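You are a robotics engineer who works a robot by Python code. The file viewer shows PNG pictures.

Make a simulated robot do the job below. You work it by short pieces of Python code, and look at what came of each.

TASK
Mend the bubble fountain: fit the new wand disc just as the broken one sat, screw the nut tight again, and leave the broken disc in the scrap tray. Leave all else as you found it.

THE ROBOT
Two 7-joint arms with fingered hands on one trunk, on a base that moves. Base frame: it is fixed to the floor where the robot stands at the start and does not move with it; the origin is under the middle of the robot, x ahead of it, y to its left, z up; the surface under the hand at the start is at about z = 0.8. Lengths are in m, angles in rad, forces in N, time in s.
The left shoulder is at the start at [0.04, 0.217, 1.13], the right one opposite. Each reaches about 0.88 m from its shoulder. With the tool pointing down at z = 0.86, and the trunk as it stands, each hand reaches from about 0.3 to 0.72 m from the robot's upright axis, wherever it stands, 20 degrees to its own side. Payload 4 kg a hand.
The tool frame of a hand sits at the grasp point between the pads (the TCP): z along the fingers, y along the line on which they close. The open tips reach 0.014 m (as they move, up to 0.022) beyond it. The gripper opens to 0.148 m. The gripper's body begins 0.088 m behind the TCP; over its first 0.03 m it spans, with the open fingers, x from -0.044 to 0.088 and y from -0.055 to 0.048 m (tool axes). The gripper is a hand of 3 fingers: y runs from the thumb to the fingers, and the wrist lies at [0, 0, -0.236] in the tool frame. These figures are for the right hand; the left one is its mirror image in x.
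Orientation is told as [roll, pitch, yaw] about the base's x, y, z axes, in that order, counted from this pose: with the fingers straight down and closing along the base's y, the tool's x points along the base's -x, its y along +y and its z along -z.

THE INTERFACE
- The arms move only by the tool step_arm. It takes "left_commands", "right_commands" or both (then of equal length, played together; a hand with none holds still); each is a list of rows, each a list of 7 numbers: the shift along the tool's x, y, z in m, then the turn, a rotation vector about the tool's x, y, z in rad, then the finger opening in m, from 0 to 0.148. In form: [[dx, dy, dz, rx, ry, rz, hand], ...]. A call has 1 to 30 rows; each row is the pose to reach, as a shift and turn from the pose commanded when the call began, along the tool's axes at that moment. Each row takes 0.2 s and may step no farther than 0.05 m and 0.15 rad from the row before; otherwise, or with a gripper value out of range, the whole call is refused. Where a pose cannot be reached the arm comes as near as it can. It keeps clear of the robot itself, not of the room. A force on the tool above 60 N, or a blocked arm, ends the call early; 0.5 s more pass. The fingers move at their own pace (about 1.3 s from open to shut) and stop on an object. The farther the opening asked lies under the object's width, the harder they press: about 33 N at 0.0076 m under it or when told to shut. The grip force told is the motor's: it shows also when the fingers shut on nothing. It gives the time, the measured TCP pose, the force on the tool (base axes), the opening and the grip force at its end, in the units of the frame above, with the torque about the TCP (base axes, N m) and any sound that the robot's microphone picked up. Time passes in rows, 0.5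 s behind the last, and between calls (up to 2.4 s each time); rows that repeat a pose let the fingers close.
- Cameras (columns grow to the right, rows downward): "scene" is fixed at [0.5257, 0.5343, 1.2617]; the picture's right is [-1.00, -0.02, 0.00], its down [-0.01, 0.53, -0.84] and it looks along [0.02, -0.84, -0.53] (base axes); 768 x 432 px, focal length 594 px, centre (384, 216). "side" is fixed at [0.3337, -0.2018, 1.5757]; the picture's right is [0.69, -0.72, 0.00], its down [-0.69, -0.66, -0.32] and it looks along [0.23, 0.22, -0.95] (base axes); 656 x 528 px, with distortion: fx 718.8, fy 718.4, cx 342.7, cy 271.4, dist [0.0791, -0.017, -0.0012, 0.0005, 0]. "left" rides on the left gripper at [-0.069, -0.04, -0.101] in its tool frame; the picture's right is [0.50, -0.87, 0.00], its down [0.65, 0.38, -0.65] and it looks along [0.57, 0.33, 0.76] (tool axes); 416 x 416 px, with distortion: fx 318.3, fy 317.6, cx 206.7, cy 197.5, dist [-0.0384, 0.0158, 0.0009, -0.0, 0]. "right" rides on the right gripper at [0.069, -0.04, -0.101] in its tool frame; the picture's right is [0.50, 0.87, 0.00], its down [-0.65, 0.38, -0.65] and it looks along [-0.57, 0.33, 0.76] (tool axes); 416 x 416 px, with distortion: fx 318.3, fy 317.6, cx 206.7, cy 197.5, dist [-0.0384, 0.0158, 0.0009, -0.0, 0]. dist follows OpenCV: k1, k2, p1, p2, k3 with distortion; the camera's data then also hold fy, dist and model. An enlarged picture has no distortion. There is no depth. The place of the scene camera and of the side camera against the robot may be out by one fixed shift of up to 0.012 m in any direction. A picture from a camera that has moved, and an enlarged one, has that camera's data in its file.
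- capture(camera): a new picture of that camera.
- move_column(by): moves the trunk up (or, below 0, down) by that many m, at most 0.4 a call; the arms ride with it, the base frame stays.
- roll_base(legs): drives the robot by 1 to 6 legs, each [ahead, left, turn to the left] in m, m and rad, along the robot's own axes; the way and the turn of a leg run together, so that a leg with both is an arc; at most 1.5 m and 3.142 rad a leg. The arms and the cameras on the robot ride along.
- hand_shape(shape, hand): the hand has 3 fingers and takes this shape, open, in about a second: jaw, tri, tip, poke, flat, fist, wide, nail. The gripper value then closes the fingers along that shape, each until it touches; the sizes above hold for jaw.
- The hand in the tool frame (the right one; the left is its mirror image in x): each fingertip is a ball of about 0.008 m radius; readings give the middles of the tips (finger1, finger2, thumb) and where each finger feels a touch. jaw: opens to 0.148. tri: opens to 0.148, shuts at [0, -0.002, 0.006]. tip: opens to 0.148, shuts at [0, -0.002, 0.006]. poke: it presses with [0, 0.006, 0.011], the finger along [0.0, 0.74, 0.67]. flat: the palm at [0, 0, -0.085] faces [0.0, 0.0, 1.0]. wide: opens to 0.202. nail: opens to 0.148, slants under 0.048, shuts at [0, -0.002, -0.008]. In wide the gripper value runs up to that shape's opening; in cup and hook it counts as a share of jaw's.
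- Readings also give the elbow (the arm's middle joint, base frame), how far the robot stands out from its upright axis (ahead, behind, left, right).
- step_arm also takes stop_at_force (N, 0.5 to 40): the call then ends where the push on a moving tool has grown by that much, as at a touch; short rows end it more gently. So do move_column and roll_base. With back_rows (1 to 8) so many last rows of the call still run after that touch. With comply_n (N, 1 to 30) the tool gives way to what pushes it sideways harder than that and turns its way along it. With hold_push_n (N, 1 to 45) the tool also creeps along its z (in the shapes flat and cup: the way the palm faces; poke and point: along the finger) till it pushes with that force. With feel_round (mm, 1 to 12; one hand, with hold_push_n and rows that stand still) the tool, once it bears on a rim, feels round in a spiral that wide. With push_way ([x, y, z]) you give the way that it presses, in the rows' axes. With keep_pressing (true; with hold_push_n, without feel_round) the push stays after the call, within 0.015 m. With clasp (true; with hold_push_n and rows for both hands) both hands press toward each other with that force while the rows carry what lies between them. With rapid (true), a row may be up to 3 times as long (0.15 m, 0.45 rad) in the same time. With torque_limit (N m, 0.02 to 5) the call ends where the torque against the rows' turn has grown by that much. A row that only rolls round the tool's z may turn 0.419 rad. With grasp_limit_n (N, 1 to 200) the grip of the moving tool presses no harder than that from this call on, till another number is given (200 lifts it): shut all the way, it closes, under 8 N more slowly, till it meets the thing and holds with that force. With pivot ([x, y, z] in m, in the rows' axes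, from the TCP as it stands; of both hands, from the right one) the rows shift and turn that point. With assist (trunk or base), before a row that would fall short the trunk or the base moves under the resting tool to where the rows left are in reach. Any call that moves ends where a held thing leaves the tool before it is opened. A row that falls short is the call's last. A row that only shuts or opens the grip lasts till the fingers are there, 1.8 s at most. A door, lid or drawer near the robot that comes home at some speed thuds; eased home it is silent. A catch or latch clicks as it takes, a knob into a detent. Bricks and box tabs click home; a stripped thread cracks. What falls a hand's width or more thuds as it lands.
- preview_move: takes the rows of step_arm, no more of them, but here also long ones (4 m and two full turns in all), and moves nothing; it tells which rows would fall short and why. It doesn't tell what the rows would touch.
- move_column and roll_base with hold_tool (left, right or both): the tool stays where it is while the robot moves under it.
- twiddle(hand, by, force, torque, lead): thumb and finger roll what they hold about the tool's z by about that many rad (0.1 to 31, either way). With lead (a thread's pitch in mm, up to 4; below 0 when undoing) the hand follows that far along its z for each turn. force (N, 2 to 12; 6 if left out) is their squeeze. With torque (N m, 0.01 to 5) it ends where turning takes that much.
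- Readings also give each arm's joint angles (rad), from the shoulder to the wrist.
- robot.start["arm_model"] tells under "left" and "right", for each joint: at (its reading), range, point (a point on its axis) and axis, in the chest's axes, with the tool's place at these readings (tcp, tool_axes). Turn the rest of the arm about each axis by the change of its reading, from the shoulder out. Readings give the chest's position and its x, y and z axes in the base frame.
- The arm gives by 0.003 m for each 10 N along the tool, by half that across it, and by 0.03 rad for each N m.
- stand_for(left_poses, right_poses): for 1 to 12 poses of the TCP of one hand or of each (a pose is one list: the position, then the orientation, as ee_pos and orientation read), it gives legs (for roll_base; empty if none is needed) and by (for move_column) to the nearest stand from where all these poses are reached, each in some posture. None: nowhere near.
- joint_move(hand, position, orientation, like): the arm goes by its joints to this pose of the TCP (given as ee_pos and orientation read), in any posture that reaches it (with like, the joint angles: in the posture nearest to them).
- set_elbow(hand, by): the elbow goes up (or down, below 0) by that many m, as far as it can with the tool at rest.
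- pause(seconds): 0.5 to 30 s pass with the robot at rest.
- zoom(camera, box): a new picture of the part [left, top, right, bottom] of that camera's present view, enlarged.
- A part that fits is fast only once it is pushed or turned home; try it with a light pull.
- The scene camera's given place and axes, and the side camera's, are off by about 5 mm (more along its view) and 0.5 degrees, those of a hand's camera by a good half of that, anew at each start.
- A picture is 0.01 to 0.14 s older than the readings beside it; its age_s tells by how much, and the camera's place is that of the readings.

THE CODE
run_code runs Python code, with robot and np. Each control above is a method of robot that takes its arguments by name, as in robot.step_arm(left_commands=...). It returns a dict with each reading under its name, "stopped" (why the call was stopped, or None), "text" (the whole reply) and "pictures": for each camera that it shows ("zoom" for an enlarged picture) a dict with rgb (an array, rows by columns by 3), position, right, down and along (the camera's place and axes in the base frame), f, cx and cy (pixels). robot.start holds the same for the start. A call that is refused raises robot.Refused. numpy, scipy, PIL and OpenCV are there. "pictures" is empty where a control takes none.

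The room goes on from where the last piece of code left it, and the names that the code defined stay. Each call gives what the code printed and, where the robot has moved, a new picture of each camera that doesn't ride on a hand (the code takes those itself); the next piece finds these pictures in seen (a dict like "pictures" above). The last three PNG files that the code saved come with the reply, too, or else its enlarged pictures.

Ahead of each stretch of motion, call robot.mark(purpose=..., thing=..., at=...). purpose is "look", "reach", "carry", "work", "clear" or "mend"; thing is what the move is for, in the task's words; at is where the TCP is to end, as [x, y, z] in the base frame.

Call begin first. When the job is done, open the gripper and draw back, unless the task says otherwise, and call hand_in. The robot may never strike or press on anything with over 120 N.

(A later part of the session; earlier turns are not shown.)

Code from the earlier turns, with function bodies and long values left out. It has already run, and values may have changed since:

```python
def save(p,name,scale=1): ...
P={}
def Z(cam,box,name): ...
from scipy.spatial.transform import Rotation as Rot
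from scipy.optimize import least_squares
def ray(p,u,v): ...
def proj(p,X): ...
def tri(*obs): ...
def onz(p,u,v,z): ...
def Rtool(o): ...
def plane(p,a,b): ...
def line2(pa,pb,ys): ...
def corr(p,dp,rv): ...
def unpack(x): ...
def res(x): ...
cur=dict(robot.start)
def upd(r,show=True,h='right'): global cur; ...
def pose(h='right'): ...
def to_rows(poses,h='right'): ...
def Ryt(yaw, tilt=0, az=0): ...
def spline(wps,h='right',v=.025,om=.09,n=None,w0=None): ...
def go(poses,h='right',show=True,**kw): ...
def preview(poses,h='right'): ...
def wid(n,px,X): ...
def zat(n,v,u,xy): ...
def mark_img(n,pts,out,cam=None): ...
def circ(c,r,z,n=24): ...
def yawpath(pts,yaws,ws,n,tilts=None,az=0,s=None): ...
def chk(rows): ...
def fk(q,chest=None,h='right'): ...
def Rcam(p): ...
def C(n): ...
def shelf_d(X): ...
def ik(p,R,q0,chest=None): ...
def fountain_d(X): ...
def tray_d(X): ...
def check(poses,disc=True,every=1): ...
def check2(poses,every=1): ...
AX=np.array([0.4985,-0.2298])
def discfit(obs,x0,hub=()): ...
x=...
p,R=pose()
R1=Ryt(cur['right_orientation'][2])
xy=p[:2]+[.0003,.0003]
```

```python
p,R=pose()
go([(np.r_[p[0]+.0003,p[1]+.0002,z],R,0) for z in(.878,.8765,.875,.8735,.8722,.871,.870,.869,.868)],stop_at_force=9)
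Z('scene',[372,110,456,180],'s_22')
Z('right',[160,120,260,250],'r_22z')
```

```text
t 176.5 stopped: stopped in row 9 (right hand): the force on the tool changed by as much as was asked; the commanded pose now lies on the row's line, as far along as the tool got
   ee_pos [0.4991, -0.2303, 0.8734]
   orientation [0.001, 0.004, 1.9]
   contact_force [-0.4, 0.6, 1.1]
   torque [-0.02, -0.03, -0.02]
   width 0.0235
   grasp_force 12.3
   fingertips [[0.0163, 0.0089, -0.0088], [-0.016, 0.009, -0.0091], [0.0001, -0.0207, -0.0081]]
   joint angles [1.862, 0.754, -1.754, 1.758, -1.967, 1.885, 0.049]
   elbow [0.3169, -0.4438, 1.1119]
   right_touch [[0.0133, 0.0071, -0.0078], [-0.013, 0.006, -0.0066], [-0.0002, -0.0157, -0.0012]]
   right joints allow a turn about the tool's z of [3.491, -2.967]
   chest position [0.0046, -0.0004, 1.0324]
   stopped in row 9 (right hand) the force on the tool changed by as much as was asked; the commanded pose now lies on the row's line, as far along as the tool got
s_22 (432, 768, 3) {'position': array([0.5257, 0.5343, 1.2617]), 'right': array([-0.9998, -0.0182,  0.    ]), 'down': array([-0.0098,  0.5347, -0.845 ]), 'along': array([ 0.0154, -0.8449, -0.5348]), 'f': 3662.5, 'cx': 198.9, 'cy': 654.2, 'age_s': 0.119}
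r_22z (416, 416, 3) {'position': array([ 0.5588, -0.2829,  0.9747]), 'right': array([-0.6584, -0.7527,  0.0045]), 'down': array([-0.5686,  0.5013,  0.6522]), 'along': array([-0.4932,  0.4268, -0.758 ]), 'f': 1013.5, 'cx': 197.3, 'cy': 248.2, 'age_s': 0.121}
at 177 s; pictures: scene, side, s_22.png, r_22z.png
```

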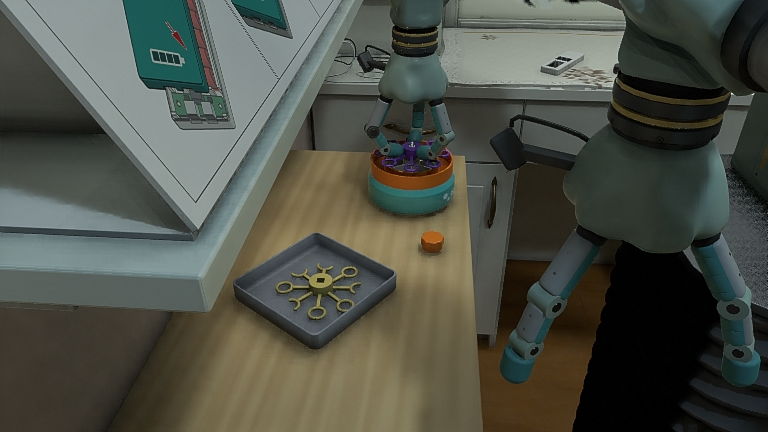

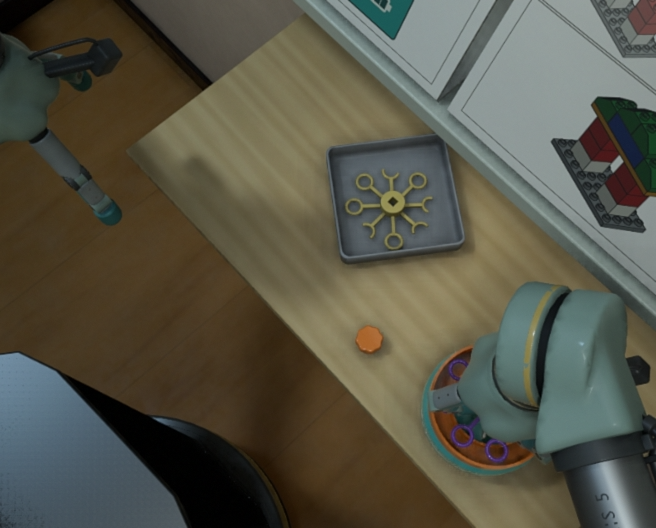

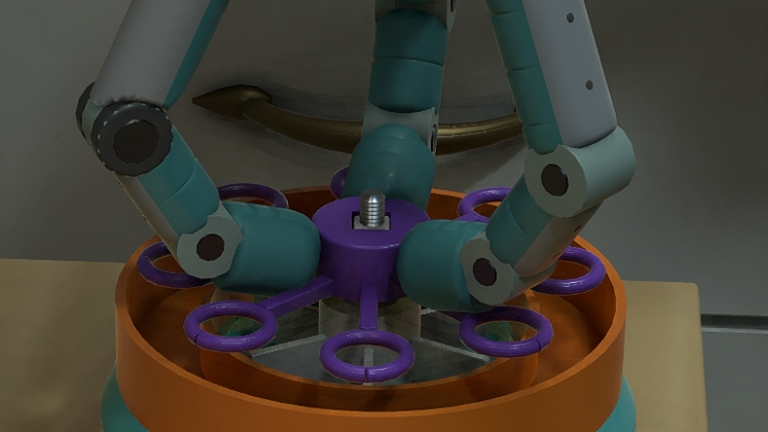

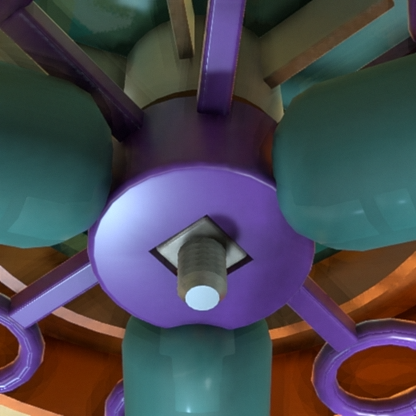

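```python
p,R=pose();y0=cur['right_orientation'][2]
robot.mark(purpose='clear',thing='new wand disc',at=[float(p[0]),float(p[1]),0.92])
poses=[(p,R,.040)]+[(np.r_[p[0],p[1]+dy,z],R,w) for dy,z,w in((0,.877,.042),(0,.886,.044),(0,.898,.05),(.003,.910,.06),(.010,.920,.075),(.018,.925,.09))]
go(poses,show=False)
robot.mark(purpose='reach',thing='nut',at=[0.474,-0.0954,0.82])
upd(robot.hand_shape(shape='tip',hand='right'),show=False)
NUT=np.array([0.4737,-0.0954])
p,R=pose()
poses=yawpath([p,[.482,-.15,.922],[.475,-.102,.895],[*NUT,.842]],[y0,y0+.45,y0+.9,y0+1.3],[.148,.075,.048,.046],17,s=[0,5.5,10.5,16])
print(chk(to_rows(poses)));check(poses,disc=False,every=2)
Z('scene',[385,120,449,184],'s_n23')
```

```text
(np.float64(0.015050496287197169), np.float64(0.1095959173794791))
0 [ 0.4962 -0.2065  0.9249] tilt 0 shelf: wr 0.015 fa 0.038 col 0.016 el z 1.141 fount cam 0.133 fing 0.040 tray fing 0.125 tipz 0.9099 
2 [ 0.4909 -0.1881  0.9244] tilt 0 shelf: wr 0.020 fa 0.042 col 0.022 el z 1.143 fount cam 0.130 fing 0.024 tray fing 0.122 tipz 0.9094 
4 [ 0.4853 -0.1659  0.9233] tilt 0 shelf: wr 0.027 fa 0.046 col 0.029 el z 1.145 fount cam 0.132 fing 0.018 tray fing 0.118 tipz 0.9083 
6 [ 0.4806 -0.1417  0.9205] tilt 0 shelf: wr 0.031 fa 0.049 col 0.035 el z 1.147 fount cam 0.139 fing 0.036 tray fing 0.110 tipz 0.9055 
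8 [ 0.4767 -0.1145  0.9084] tilt 0 shelf: wr 0.034 fa 0.050 col 0.041 el z 1.143 fount cam 0.139 fing 0.029 tray fing 0.094 tipz 0.8934 
code32:26: RuntimeWarning: invalid value encountered in arccos
  print(i,p,'tilt %.0f'%np.degrees(np.arccos(-R[2,2])),'shelf: wr %.3f fa %.3f col %.3f'%(shelf_d(wr)[0]-.047,shelf_d(fa).min()-.05,shelf_d(col).min()-.04),'el z %.3f'%el[2],
10 [ 0.4748 -0.1012  0.8922] tilt nan shelf: wr 0.036 fa 0.051 col 0.044 el z 1.136 fount cam 0.138 fing 0.034 tray fing 0.079 tipz 0.8772 
12 [ 0.4741 -0.0975  0.8744] tilt 0 shelf: wr 0.037 fa 0.051 col 0.047 el z 1.127 fount cam 0.133 fing 0.038 tray fing 0.067 tipz 0.8594 
14 [ 0.4738 -0.0958  0.8563] tilt 0 shelf: wr 0.039 fa 0.051 col 0.053 el z 1.118 fount cam 0.128 fing 0.038 tray fing 0.058 tipz 0.8413 
16 [ 0.4737 -0.0954  0.842 ] tilt 0 shelf: wr 0.042 fa 0.053 col 0.060 el z 1.110 fount cam 0.124 fing 0.039 tray fing 0.055 tipz 0.8270 
s_n23 (432, 768, 3) {'position': array([0.5257, 0.5343, 1.2617]), 'right': array([-0.9998, -0.0182,  0.    ]), 'down': array([-0.0098,  0.5347, -0.845 ]), 'along': array([ 0.0154, -0.8449, -0.5348]), 'f': 4005.8, 'cx': 161.2, 'cy': 648.0, 'age_s': 0.116}
at 181 s; pictures: scene, side, s_n23.png
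```

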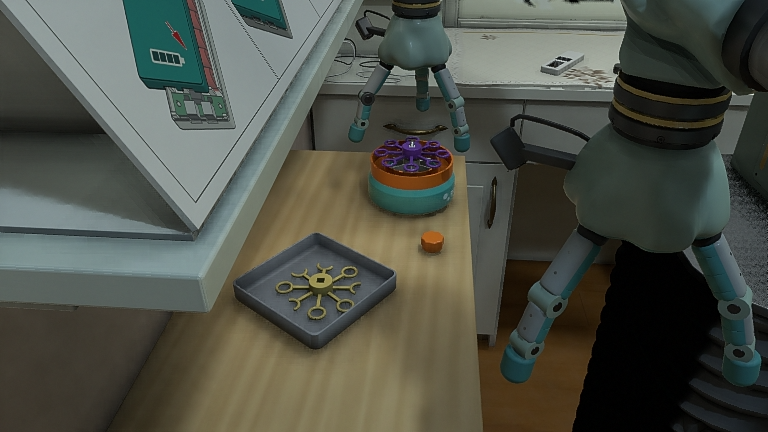

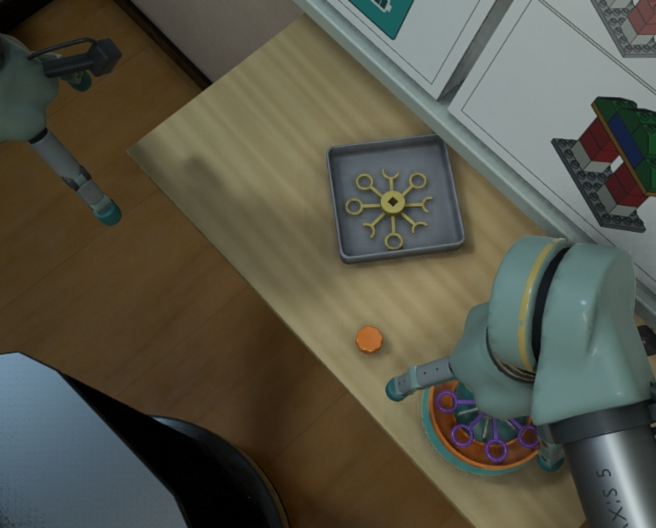

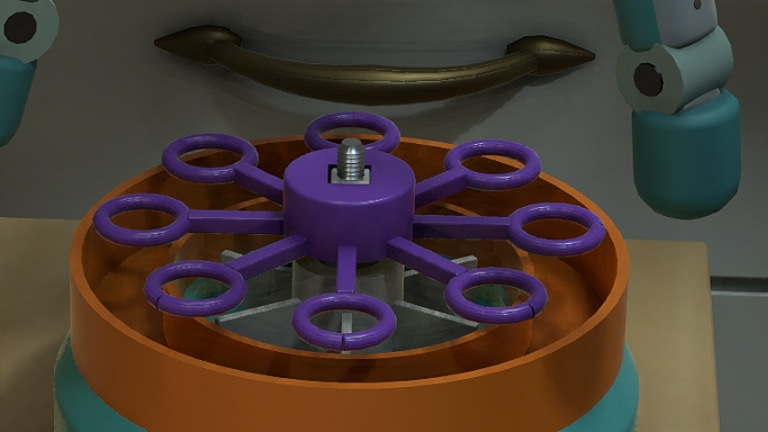

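```python
poses=yawpath([p,[.482,-.15,.922],[.475,-.102,.895],[*NUT,.845],[*NUT,.8205]],[y0,y0+.45,y0+.9,y0+1.3,y0+1.35],[.148,.075,.048,.046,.042],21,s=[0,5.5,10.5,15.5,20])
print(chk(to_rows(poses)))
go(poses)
P['r_24']=robot.capture(camera='right')['pictures']['right'];save(P['r_24'],'r_24.png',2)
print(onz(C('r_24'),207,185,.82))
Z('scene',[400,200,480,270],'s_24')
```

```text
(np.float64(0.015108981153334304), np.float64(0.1150882247834268))
t 185.3 stopped: None
   ee_pos [0.4727, -0.095, 0.8215]
   orientation [0.002, -0.003, -3.038]
   contact_force [0.7, 0.4, -0.5]
   torque [-0.03, 0.03, 0.01]
   width 0.0425
   grasp_force 0.0
   fingertips [[0.0257, 0.0149, 0.0059], [-0.0266, 0.0147, 0.0062], [-0.0007, -0.0299, 0.0058]]
   joint angles [1.789, 0.464, -1.794, 1.819, -1.922, 1.684, -0.866]
   elbow [0.3729, -0.3522, 1.1005]
   right joints allow a turn about the tool's z of [4.363, -2.094]
   chest position [0.0048, 0.0001, 1.0325]
[ 0.4728 -0.0954  0.82  ]
s_24 (432, 768, 3) {'position': array([0.5257, 0.5343, 1.2617]), 'right': array([-0.9998, -0.0182,  0.    ]), 'down': array([-0.0098,  0.5347, -0.845 ]), 'along': array([ 0.0154, -0.8449, -0.5348]), 'f': 3662.5, 'cx': 38.4, 'cy': 98.7, 'age_s': 0.13}
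at 185 s; pictures: scene, side, r_24.png, s_24.png
```

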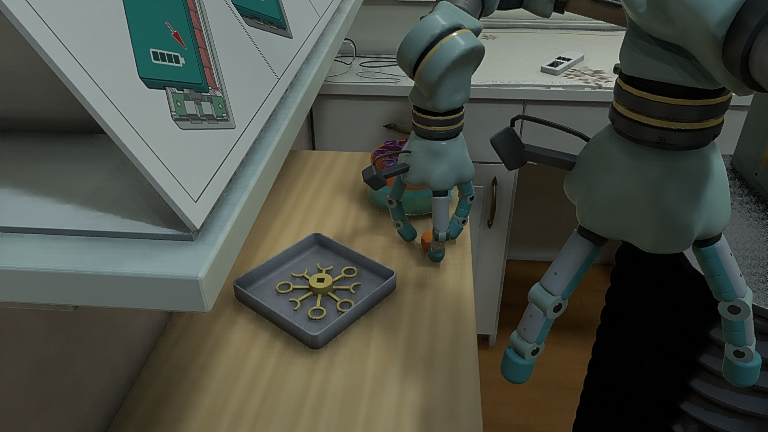

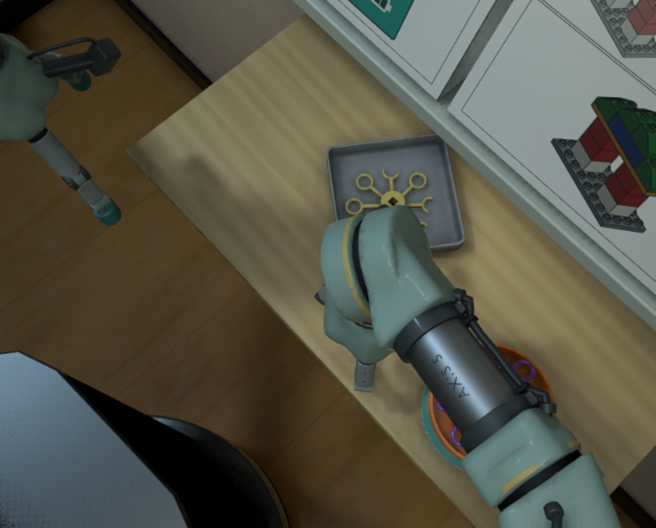

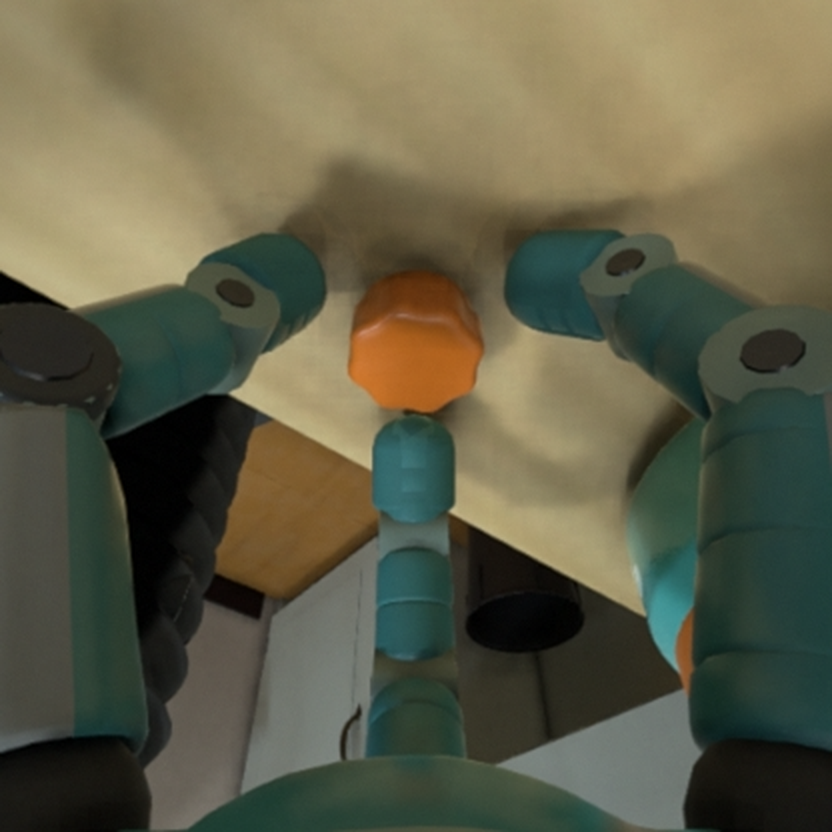

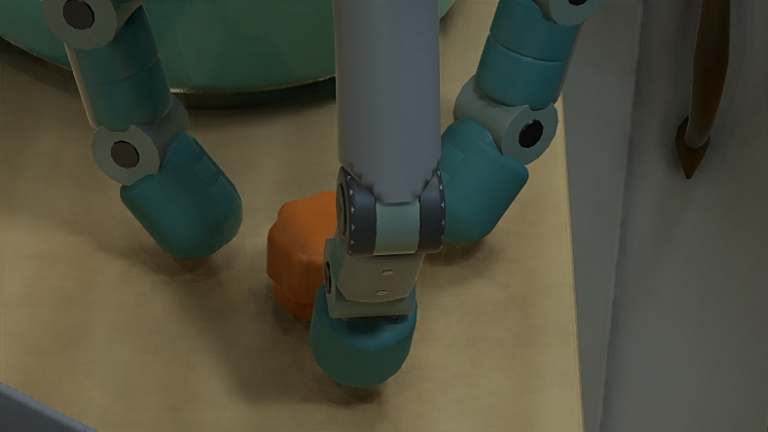

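```python
p,R=pose();y0=cur['right_orientation'][2]+2*np.pi
go([(p+[0,0,-.0012],R,.03),(p+[0,0,-.0012],R,0.0),(p+[0,0,-.0012],R,0.0)],grasp_limit_n=12)
robot.mark(purpose='carry',thing='nut',at=[0.4985,-0.230,0.907])
p,R=pose();YN=4.55
poses=yawpath([p,p+[0,0,.03],[.475,-.108,.905],[.486,-.17,.932],[.497,-.222,.927],[.4988,-.2303,.918]],[y0,y0+.2,y0+.55,y0+.9,YN-.08,YN],[0]*6,22,s=[0,3.5,8.5,13.5,18,21])
print(chk(to_rows(poses)))
go(poses)
Z('scene',[385,110,449,174],'s_25')
P['r_25']=robot.capture(camera='right')['pictures']['right'];save(P['r_25'],'r_25.png',2)
Z('right',[160,110,260,230],'r_25z')
```

```text
t 186.6 stopped: None
   ee_pos [0.4738, -0.0946, 0.8198]
   orientation [0.002, -0.003, -3.038]
   contact_force [0.3, 0.4, -0.3]
   torque [-0.01, 0.02, 0.02]
   width 0.0234
   grasp_force 8.1
   fingertips [[0.0185, 0.0096, 0.0061], [-0.0192, 0.0107, 0.0062], [0.0009, -0.0183, 0.0061]]
   joint angles [1.785, 0.466, -1.794, 1.819, -1.923, 1.682, -0.866]
   elbow [0.3729, -0.3522, 1.1005]
   right_mean force [0.21, 0.45, 0.08]
   right_touch [[0.0134, 0.0084, 0.006], [-0.0133, 0.0091, 0.0068], [0.0005, -0.0129, 0.0052]]
   right joints allow a turn about the tool's z of [4.363, -2.094]
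   chest position [0.0049, 0.0002, 1.0325]
(np.float64(0.019021414765595563), np.float64(0.09185416584106677))
t 191.7 stopped: None
   ee_pos [0.4995, -0.2304, 0.918]
   orientation [0.0, 0.006, -1.729]
   contact_force [0.6, 0.3, 0.4]
   torque [0.0, 0.0, -0.02]
   width 0.0248
   grasp_force 8.6
   fingertips [[0.0185, 0.0096, 0.0061], [-0.018, 0.0112, 0.0044], [-0.0002, -0.0193, 0.0052]]
   joint angles [2.077, 0.716, -1.946, 1.714, -1.763, 1.794, -2.63]
   elbow [0.303, -0.4335, 1.1648]
   right_touch [[0.0126, 0.0067, 0.0058], [-0.0134, 0.0082, 0.0061], [0.0013, -0.013, 0.0059]]
   right joints allow a turn about the tool's z of [6.283, -0.349]
   chest position [0.0047, -0.0004, 1.0325]
s_25 (432, 768, 3) {'position': array([0.5257, 0.5343, 1.2617]), 'right': array([-0.9998, -0.0182,  0.    ]), 'down': array([-0.0098,  0.5347, -0.845 ]), 'along': array([ 0.0154, -0.8449, -0.5348]), 'f': 4005.8, 'cx': 161.2, 'cy': 715.5, 'age_s': 0.126}
r_25z (416, 416, 3) {'position': array([ 0.4708, -0.1578,  1.0194]), 'right': array([0.9339, 0.3574, 0.0021]), 'down': array([ 0.2706, -0.7106,  0.6495]), 'along': array([ 0.2336, -0.6061, -0.7603]), 'f': 1096.6, 'cx': 196.5, 'cy': 303.5, 'age_s': 0.129}
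at 192 s; pictures: scene, side, s_25.png, r_25.png, r_25z.png
```

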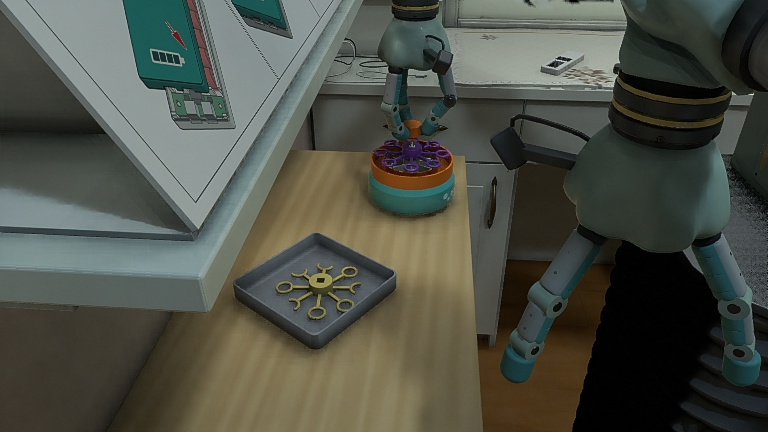

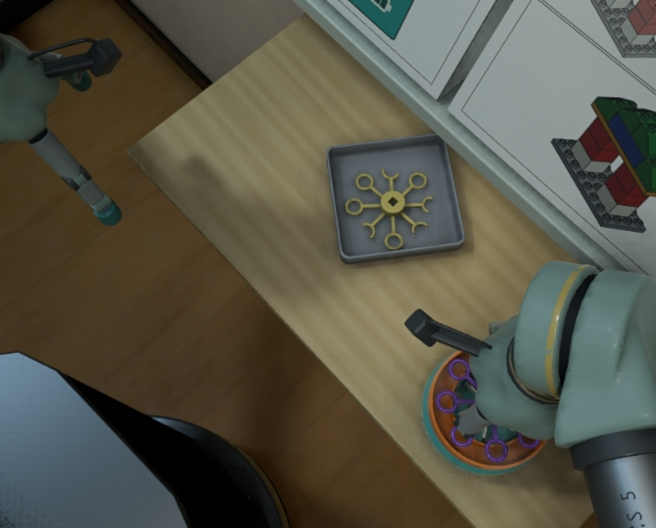

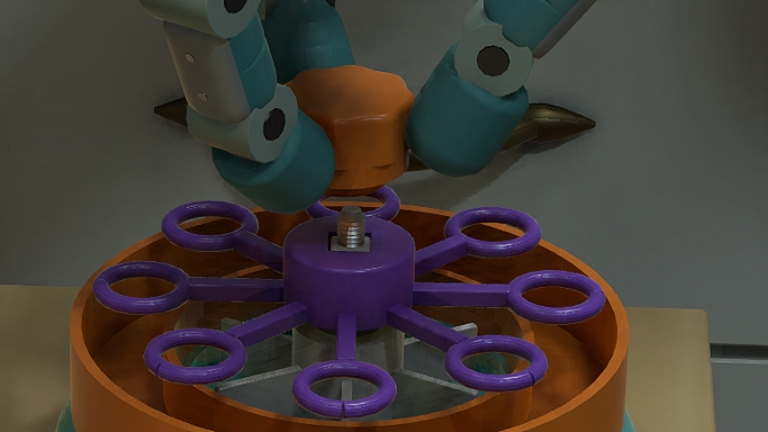

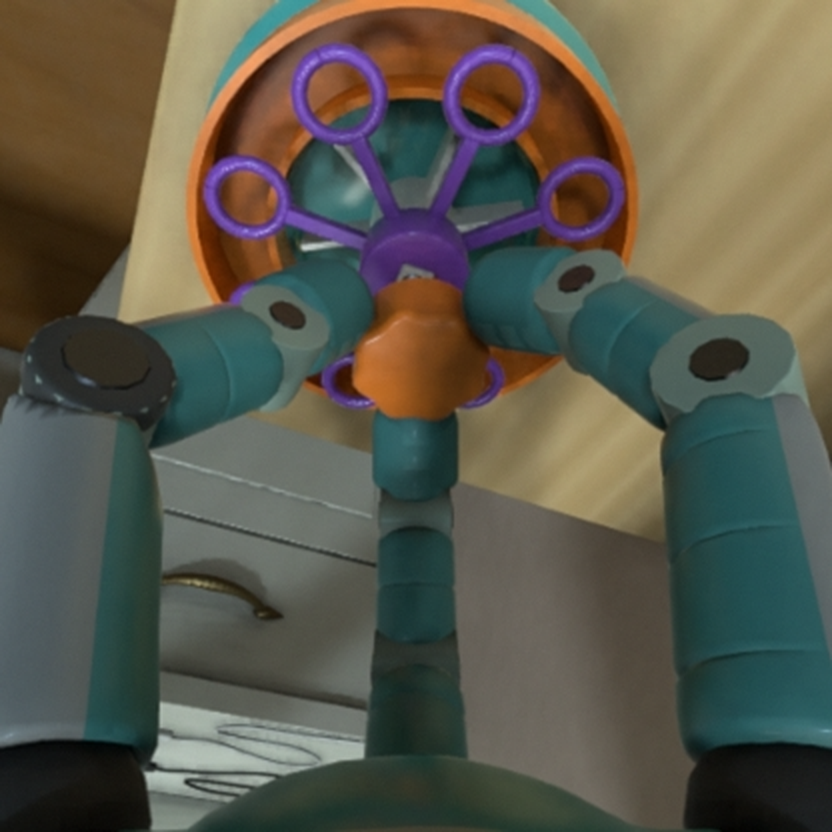

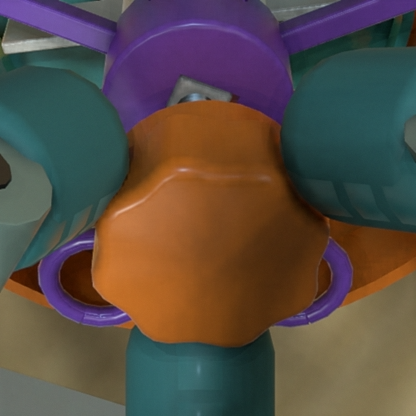

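```python
Z('right',[170,135,250,215],'r_25y')
Z('right',[150,20,270,140],'r_25x')
RR=np.array([onz(C('r_25'),u,v,.871)[:2] for u,v in[(170,46.8),(245.8,47.2),(123.5,98.8),(290.8,99.7)]]);s=least_squares(lambda c:np.linalg.norm(RR-c,axis=1)-.0437,AX);print('axis in hand cam',s.x,s.fun)
AXh=s.x
for z in(.916,.917,.918,.919):
    L=np.array([onz(C('r_25z'),u,v,z)[:2] for u,v in[(92,268),(137,330),(225,345),(302,306),(329,232),(272,176),(185,168),(111,210)]]);print(z,L.mean(0),np.linalg.norm(L-L.mean(0),axis=1).mean(),'scene',onz(C('s_25'),349,94,z))
print('first nut in scene',onz(C('s_n'),353,91,.9017))
```

```text
r_25y (416, 416, 3) {'position': array([ 0.4708, -0.1578,  1.0194]), 'right': array([0.9339, 0.3574, 0.0021]), 'down': array([ 0.2706, -0.7106,  0.6495]), 'along': array([ 0.2336, -0.6061, -0.7603]), 'f': 1648.4, 'cx': 190.9, 'cy': 325.2, 'age_s': 0.129}
r_25x (416, 416, 3) {'position': array([ 0.4708, -0.1578,  1.0194]), 'right': array([0.9339, 0.3574, 0.0021]), 'down': array([ 0.2706, -0.7106,  0.6495]), 'along': array([ 0.2336, -0.6061, -0.7603]), 'f': 1080.2, 'cx': 196.5, 'cy': 611.7, 'age_s': 0.129}
axis in hand cam [ 0.5001 -0.2309] [-0.0002 -0.0001  0.0003  0.0003]
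0.916 [ 0.5014 -0.232 ] 0.014049631543424576 scene [ 0.4998 -0.2299  0.916 ]
0.917 [ 0.5011 -0.2313] 0.013914392979639784 scene [ 0.4998 -0.2276  0.917 ]
0.918 [ 0.5008 -0.2306] 0.013779154415854977 scene [ 0.4999 -0.2253  0.918 ]
0.919 [ 0.5005 -0.2298] 0.013643915852070213 scene [ 0.5   -0.223  0.919]
first nut in scene [ 0.4986 -0.2295  0.9017]
at 192 s; pictures: r_25y.png, r_25x.png
```

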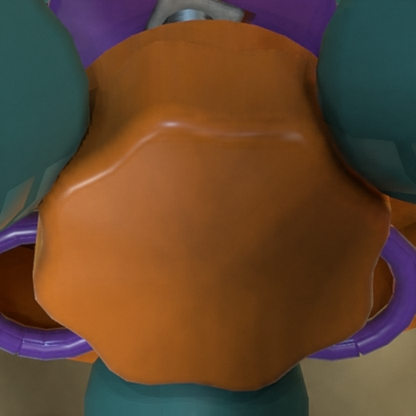

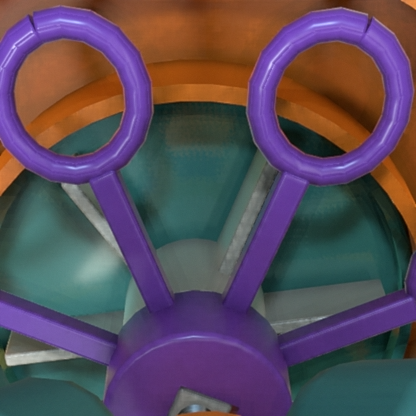

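```python
p,R=pose();R1=Ryt(cur['right_orientation'][2]);xy=p[:2]+[-.0011,.0008]
go([(np.r_[xy,z],R1,0) for z in(.9165,.9148,.913,.9115,.910,.9085,.907,.9058,.9046,.9035)],stop_at_force=3)
Z('scene',[385,110,449,174],'s_26')
Z('right',[140,90,280,230],'r_26z')
```

```text
t 194.1 stopped: stopped in row 10 (right hand): the force on the tool changed by as much as was asked; the commanded pose now lies on the row's line, as far along as the tool got
   ee_pos [0.4979, -0.2314, 0.9059]
   orientation [-0.002, 0.006, -1.729]
   contact_force [-0.6, 0.8, 1.8]
   torque [-0.03, 0.03, 0.0]
   width 0.0249
   grasp_force 12.0
   fingertips [[0.0174, 0.0098, 0.0056], [-0.0186, 0.0096, 0.0046], [-0.0002, -0.0193, 0.0052]]
   joint angles [2.056, 0.721, -1.946, 1.73, -1.772, 1.773, -2.609]
   elbow [0.3039, -0.4378, 1.16]
   right_touch [[0.0129, 0.0071, 0.0061], [-0.0133, 0.0079, 0.0061], [0.0009, -0.0136, 0.0061]]
   right joints allow a turn about the tool's z of [6.109, -0.349]
   chest position [0.0044, -0.0004, 1.0325]
   stopped in row 10 (right hand) the force on the tool changed by as much as was asked; the commanded pose now lies on the row's line, as far along as the tool got
s_26 (432, 768, 3) {'position': array([0.5257, 0.5343, 1.2617]), 'right': array([-0.9998, -0.0182,  0.    ]), 'down': array([-0.0098,  0.5347, -0.845 ]), 'along': array([ 0.0154, -0.8449, -0.5348]), 'f': 4005.8, 'cx': 161.2, 'cy': 715.5, 'age_s': 0.098}
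r_26z (416, 416, 3) {'position': array([ 0.4698, -0.1565,  1.0085]), 'right': array([0.9344, 0.3563, 0.0021]), 'down': array([ 0.2693, -0.7099,  0.6509]), 'along': array([ 0.2334, -0.6076, -0.7591]), 'f': 938.2, 'cx': 198.1, 'cy': 319.7, 'age_s': 0.1}
at 194 s; pictures: scene, side, s_26.png, r_26z.png
```

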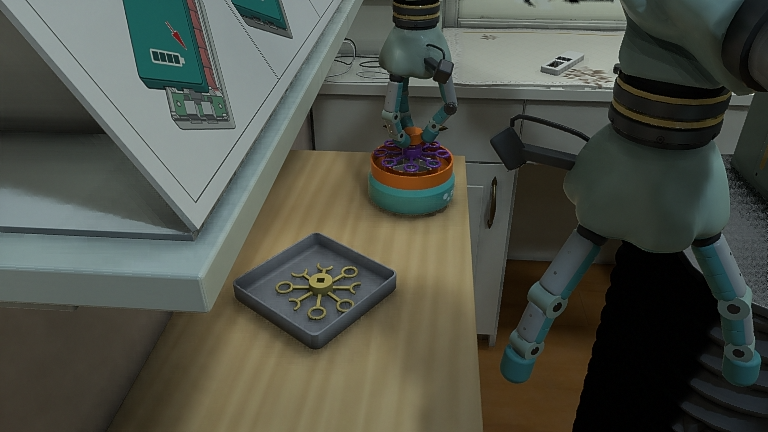

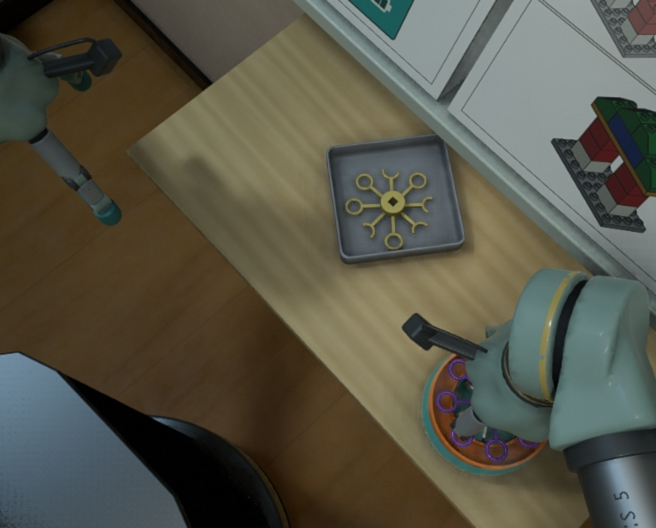

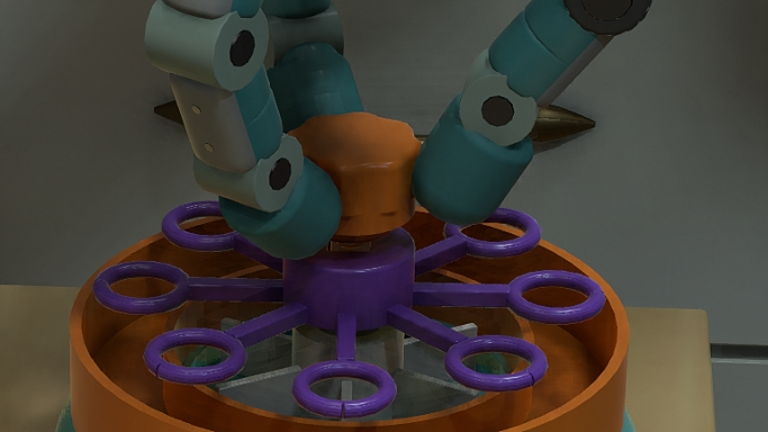

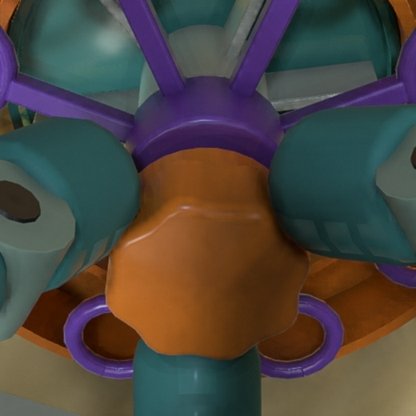

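```python
robot.mark(purpose='work',thing='nut',at=[0.498,-0.2312,0.901])
angs=np.r_[.08,.2,.38,.6,np.arange(.88,5.3,.28),5.55,5.66,5.7]
print(len(angs),np.diff(angs).max())
try:
    r=upd(robot.step_arm(right_commands=[[0,0,0,0,0,float(a),0] for a in angs],hold_push_n=3,torque_limit=0.1,pivot=[.0003,.0005,0]))
except robot.Refused as e: print('refused',e)
Z('scene',[385,110,449,174],'s_27')
Z('right',[140,90,280,230],'r_27z')
```

```text
23 0.469999999999998
refused row 21 steps farther than a row can; nothing moved
s_27 (432, 768, 3) {'position': array([0.5257, 0.5343, 1.2617]), 'right': array([-0.9998, -0.0182,  0.    ]), 'down': array([-0.0098,  0.5347, -0.845 ]), 'along': array([ 0.0154, -0.8449, -0.5348]), 'f': 4005.8, 'cx': 161.2, 'cy': 715.5, 'age_s': 0.098}
r_27z (416, 416, 3) {'position': array([ 0.4698, -0.1565,  1.0085]), 'right': array([0.9344, 0.3563, 0.0021]), 'down': array([ 0.2693, -0.7099,  0.6509]), 'along': array([ 0.2334, -0.6076, -0.7591]), 'f': 938.2, 'cx': 198.1, 'cy': 319.7, 'age_s': 0.1}
at 194 s; pictures: scene, side, s_27.png, r_27z.png
```

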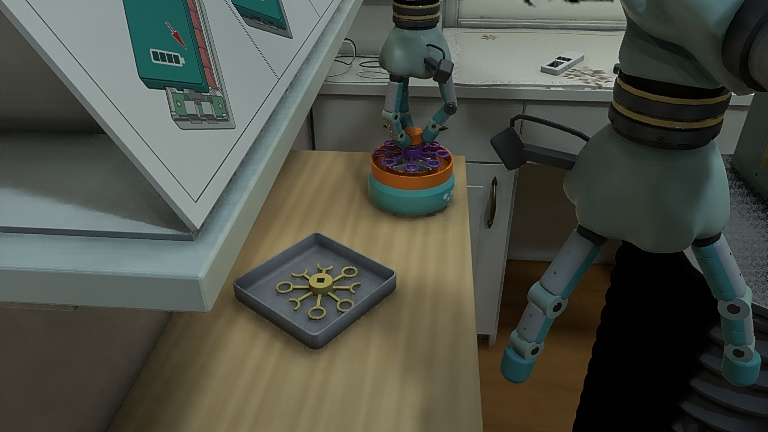

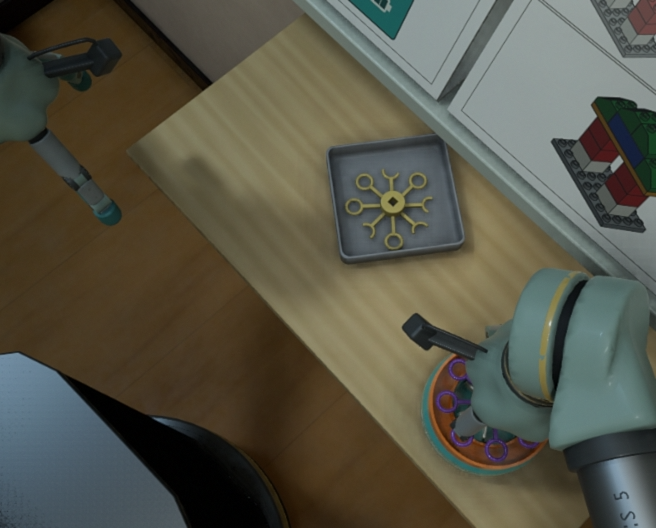

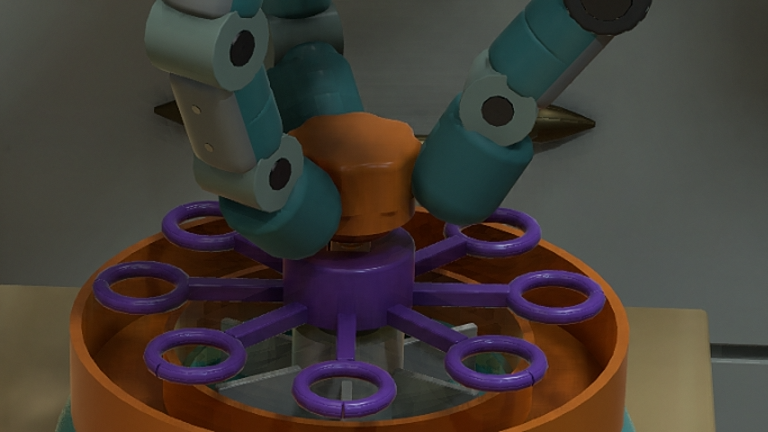

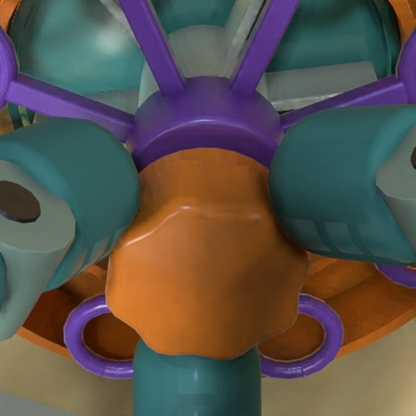

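```python
def stroke(total,step=.25):
    n=int(np.ceil(abs(total)/step))+2;w=np.ones(n);w[0]=w[-1]=.35;w[1]=w[-2]=.7
    return np.cumsum(w)/w.sum()*total
angs=stroke(5.7);print(len(angs),np.diff(angs).max())
r=upd(robot.step_arm(right_commands=[[0,0,0,0,0,float(a),0] for a in angs],hold_push_n=3,torque_limit=0.1,pivot=[.0003,.0005,0]))
Z('scene',[385,110,449,174],'s_27')
Z('right',[140,90,280,230],'r_27z')
```

```text
25 0.24675324675324717
t 199.7 stopped: None
   ee_pos [0.4985, -0.2324, 0.9055]
   orientation [-0.001, -0.001, -1.145]
   contact_force [-3.3, -0.8, 3.6]
   torque [-0.02, 0.05, 0.05]
   width 0.0239
   grasp_force 11.8
   fingertips [[0.0173, 0.0104, 0.0049], [-0.0179, 0.0087, 0.0046], [-0.0002, -0.0193, 0.0052]]
   joint angles [1.684, 0.744, -1.384, 1.73, -2.283, 2.292, 2.889]
   elbow [0.3251, -0.4398, 1.0689]
   right_touch [[0.0123, 0.0065, 0.0058], [-0.0135, 0.0069, 0.0055], [0.0014, -0.0141, 0.0068]]
   right joints allow a turn about the tool's z of [0.524, -6.109]
   chest position [0.0036, 0.0003, 1.0333]
s_27 (432, 768, 3) {'position': array([0.5257, 0.5343, 1.2617]), 'right': array([-0.9998, -0.0182,  0.    ]), 'down': array([-0.0098,  0.5347, -0.845 ]), 'along': array([ 0.0154, -0.8449, -0.5348]), 'f': 4005.8, 'cx': 161.2, 'cy': 715.5, 'age_s': 0.128}
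r_27z (416, 416, 3) {'position': array([ 0.4335, -0.1849,  1.0073]), 'right': array([ 0.5825,  0.8128, -0.0015]), 'down': array([ 0.615 , -0.4395,  0.6547]), 'along': array([ 0.5315, -0.3823, -0.7559]), 'f': 938.2, 'cx': 198.1, 'cy': 319.7, 'age_s': 0.13}
at 200 s; pictures: scene, side, s_27.png, r_27z.png
```

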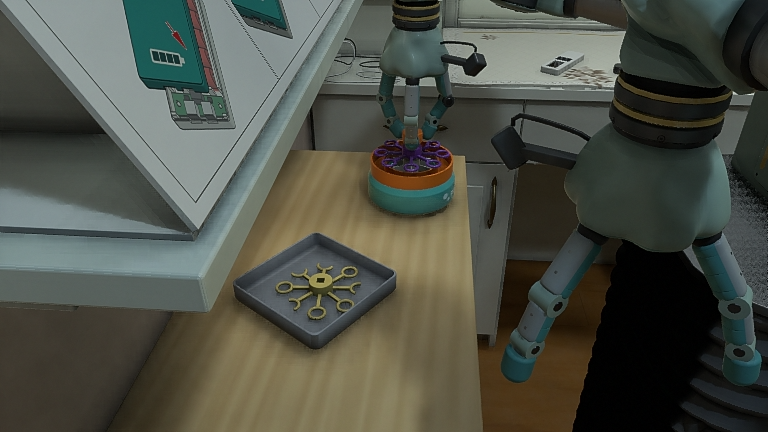

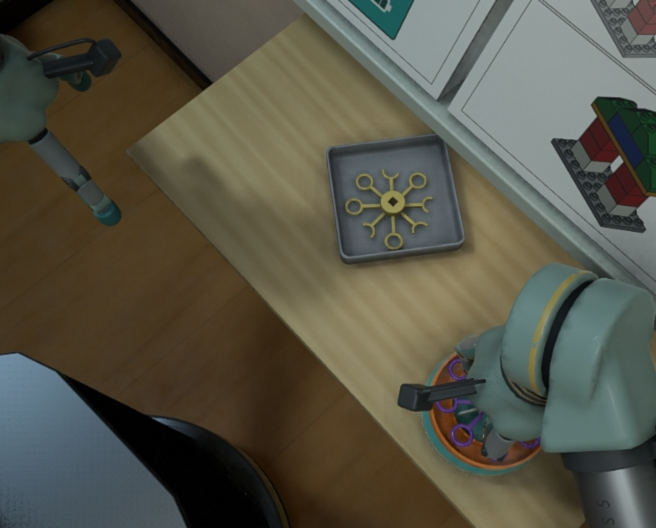

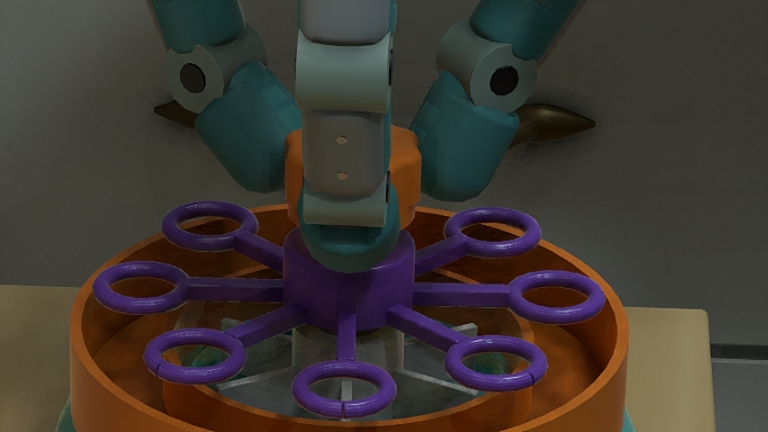

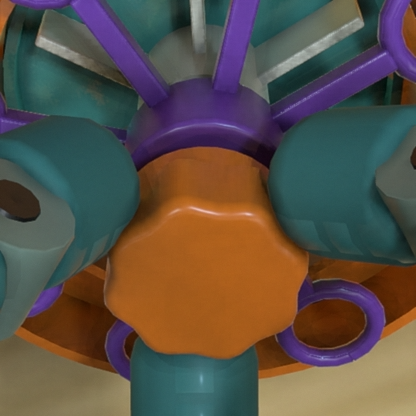

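```python
def regrip(back=5.7,dxy=(0,0),up=.0008,lim=12):
    p,R=pose();s=R.T@np.array([dxy[0],dxy[1],up]);s=[float(x) for x in s]
    rows=[s+[0,0,0,.040]]+[s+[0,0,float(-a),.040] for a in stroke(back,.38)]+[s+[0,0,-back,0.0]]*2
    return upd(robot.step_arm(right_commands=rows,grasp_limit_n=lim),show=False)
def brief(tag):print(tag,cur['time'],cur['stopped'],cur['right_ee_pos'],cur['right_orientation'],'F',cur['right_contact_force'],'T',cur['right_torque'],'w',cur['right_width'],cur['right_grasp_force'],'q7',cur['right_joint angles'][6])
def turn(a=5.7,push=3,tl=.1,step=.25):
    return upd(robot.step_arm(right_commands=[[0,0,0,0,0,float(x),0] for x in stroke(a,step)],hold_push_n=push,torque_limit=tl),show=False)
regrip(dxy=(-.0004,0));brief('regrip')
Z('scene',[385,110,449,174],'s_28')
r=turn();brief('turn')
if r['stopped'] is None:
    regrip();brief('regrip')
    Z('scene',[385,110,449,174],'s_29')
    r=turn();brief('turn')
Z('right',[140,90,280,230],'r_29z')
```

```text
regrip 206.7 None [0.4983, -0.2311, 0.9044] [-0.001, -0.001, -1.724] F [-0.2, 0.5, 0.6] T [0.0, -0.01, 0.0] w 0.0255 12.2 q7 -2.609
s_28 (432, 768, 3) {'position': array([0.5257, 0.5343, 1.2617]), 'right': array([-0.9998, -0.0182,  0.    ]), 'down': array([-0.0098,  0.5347, -0.845 ]), 'along': array([ 0.0154, -0.8449, -0.5348]), 'f': 4005.8, 'cx': 161.2, 'cy': 715.5, 'age_s': 0.13}
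turn 212.3 None [0.4982, -0.2306, 0.9026] [0.0, -0.004, -1.146] F [-0.3, 0.9, 2.5] T [-0.01, -0.03, 0.03] w 0.0259 12.2 q7 2.892
regrip 218.6 None [0.4983, -0.2303, 0.9026] [-0.003, -0.003, -1.726] F [-0.8, -0.1, 1.0] T [0.0, 0.01, -0.01] w 0.0264 12.0 q7 -2.609
s_29 (432, 768, 3) {'position': array([0.5257, 0.5343, 1.2617]), 'right': array([-0.9998, -0.0182,  0.    ]), 'down': array([-0.0098,  0.5347, -0.845 ]), 'along': array([ 0.0154, -0.8449, -0.5348]), 'f': 4005.8, 'cx': 161.2, 'cy': 715.5, 'age_s': 0.123}
turn 224.3 None [0.4981, -0.2316, 0.9016] [-0.006, -0.002, -1.146] F [-0.6, -0.3, 0.7] T [-0.01, 0.0, 0.01] w 0.0266 12.1 q7 2.887
r_29z (416, 416, 3) {'position': array([ 0.4345, -0.1839,  1.0035]), 'right': array([ 0.5819,  0.8132, -0.0043]), 'down': array([ 0.6184, -0.4392,  0.6517]), 'along': array([ 0.528 , -0.3819, -0.7585]), 'f': 938.2, 'cx': 198.1, 'cy': 319.7, 'age_s': 0.105}
at 224 s; pictures: scene, side, s_28.png, s_29.png, r_29z.png
```

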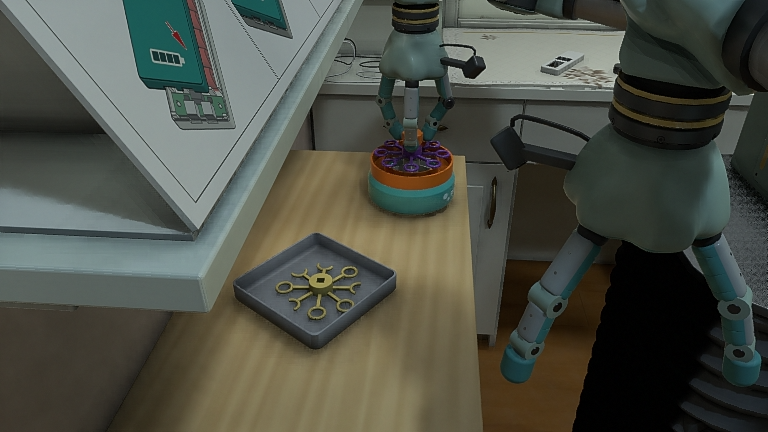

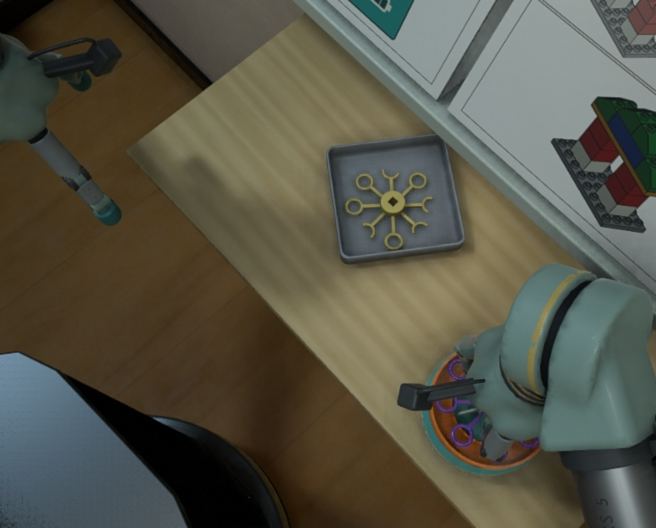

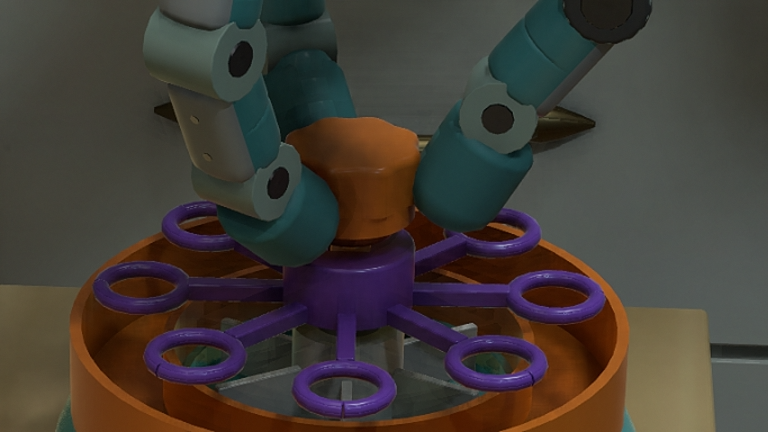

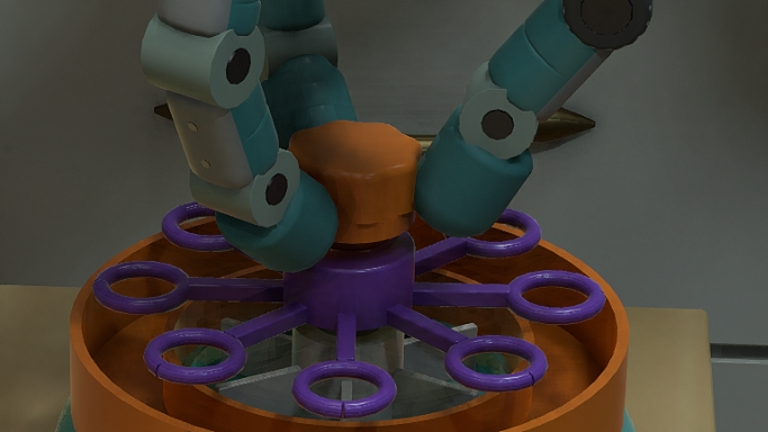

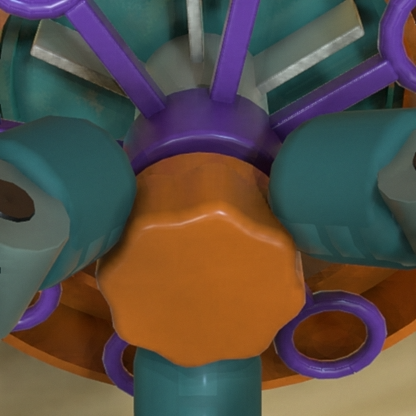

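```python
regrip(up=.0006);brief('regrip')
Z('scene',[385,110,449,174],'s_30')
r=turn(tl=.08);brief('turn')
if r['stopped'] is None:
    regrip(back=5.0,lim=30);brief('regrip')
    Z('scene',[385,110,449,174],'s_31')
Z('right',[140,90,280,230],'r_31z')
```

```text
regrip 230.4 None [0.4997, -0.231, 0.9008] [0.0, -0.002, -1.73] F [-0.3, 0.1, -0.3] T [-0.05, -0.02, 0.0] w 0.0266 8.5 q7 -2.599
s_30 (432, 768, 3) {'position': array([0.5257, 0.5343, 1.2617]), 'right': array([-0.9998, -0.0182,  0.    ]), 'down': array([-0.0098,  0.5347, -0.845 ]), 'along': array([ 0.0154, -0.8449, -0.5348]), 'f': 4005.8, 'cx': 161.2, 'cy': 715.5, 'age_s': 0.116}
turn 236.1 None [0.4979, -0.2308, 0.9012] [-0.001, -0.001, -1.147] F [-0.8, -0.3, 2.6] T [0.0, -0.02, 0.0] w 0.0275 11.7 q7 2.892
regrip 241.8 None [0.4983, -0.2315, 0.8979] [-0.001, -0.003, -2.432] F [-1.4, 1.6, 0.1] T [-0.01, 0.01, -0.01] w 0.025 29.6 q7 -1.901
s_31 (432, 768, 3) {'position': array([0.5257, 0.5343, 1.2617]), 'right': array([-0.9998, -0.0182,  0.    ]), 'down': array([-0.0098,  0.5347, -0.845 ]), 'along': array([ 0.0154, -0.8449, -0.5348]), 'f': 4005.8, 'cx': 161.2, 'cy': 715.5, 'age_s': 0.109}
r_31z (416, 416, 3) {'position': array([ 0.5244, -0.1544,  1.0005]), 'right': array([ 0.9434, -0.3316, -0.0014]), 'down': array([-0.2498, -0.7135,  0.6546]), 'along': array([-0.2181, -0.6172, -0.756 ]), 'f': 938.2, 'cx': 198.1, 'cy': 319.7, 'age_s': 0.111}
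at 242 s; pictures: scene, side, s_30.png, s_31.png, r_31z.png
```

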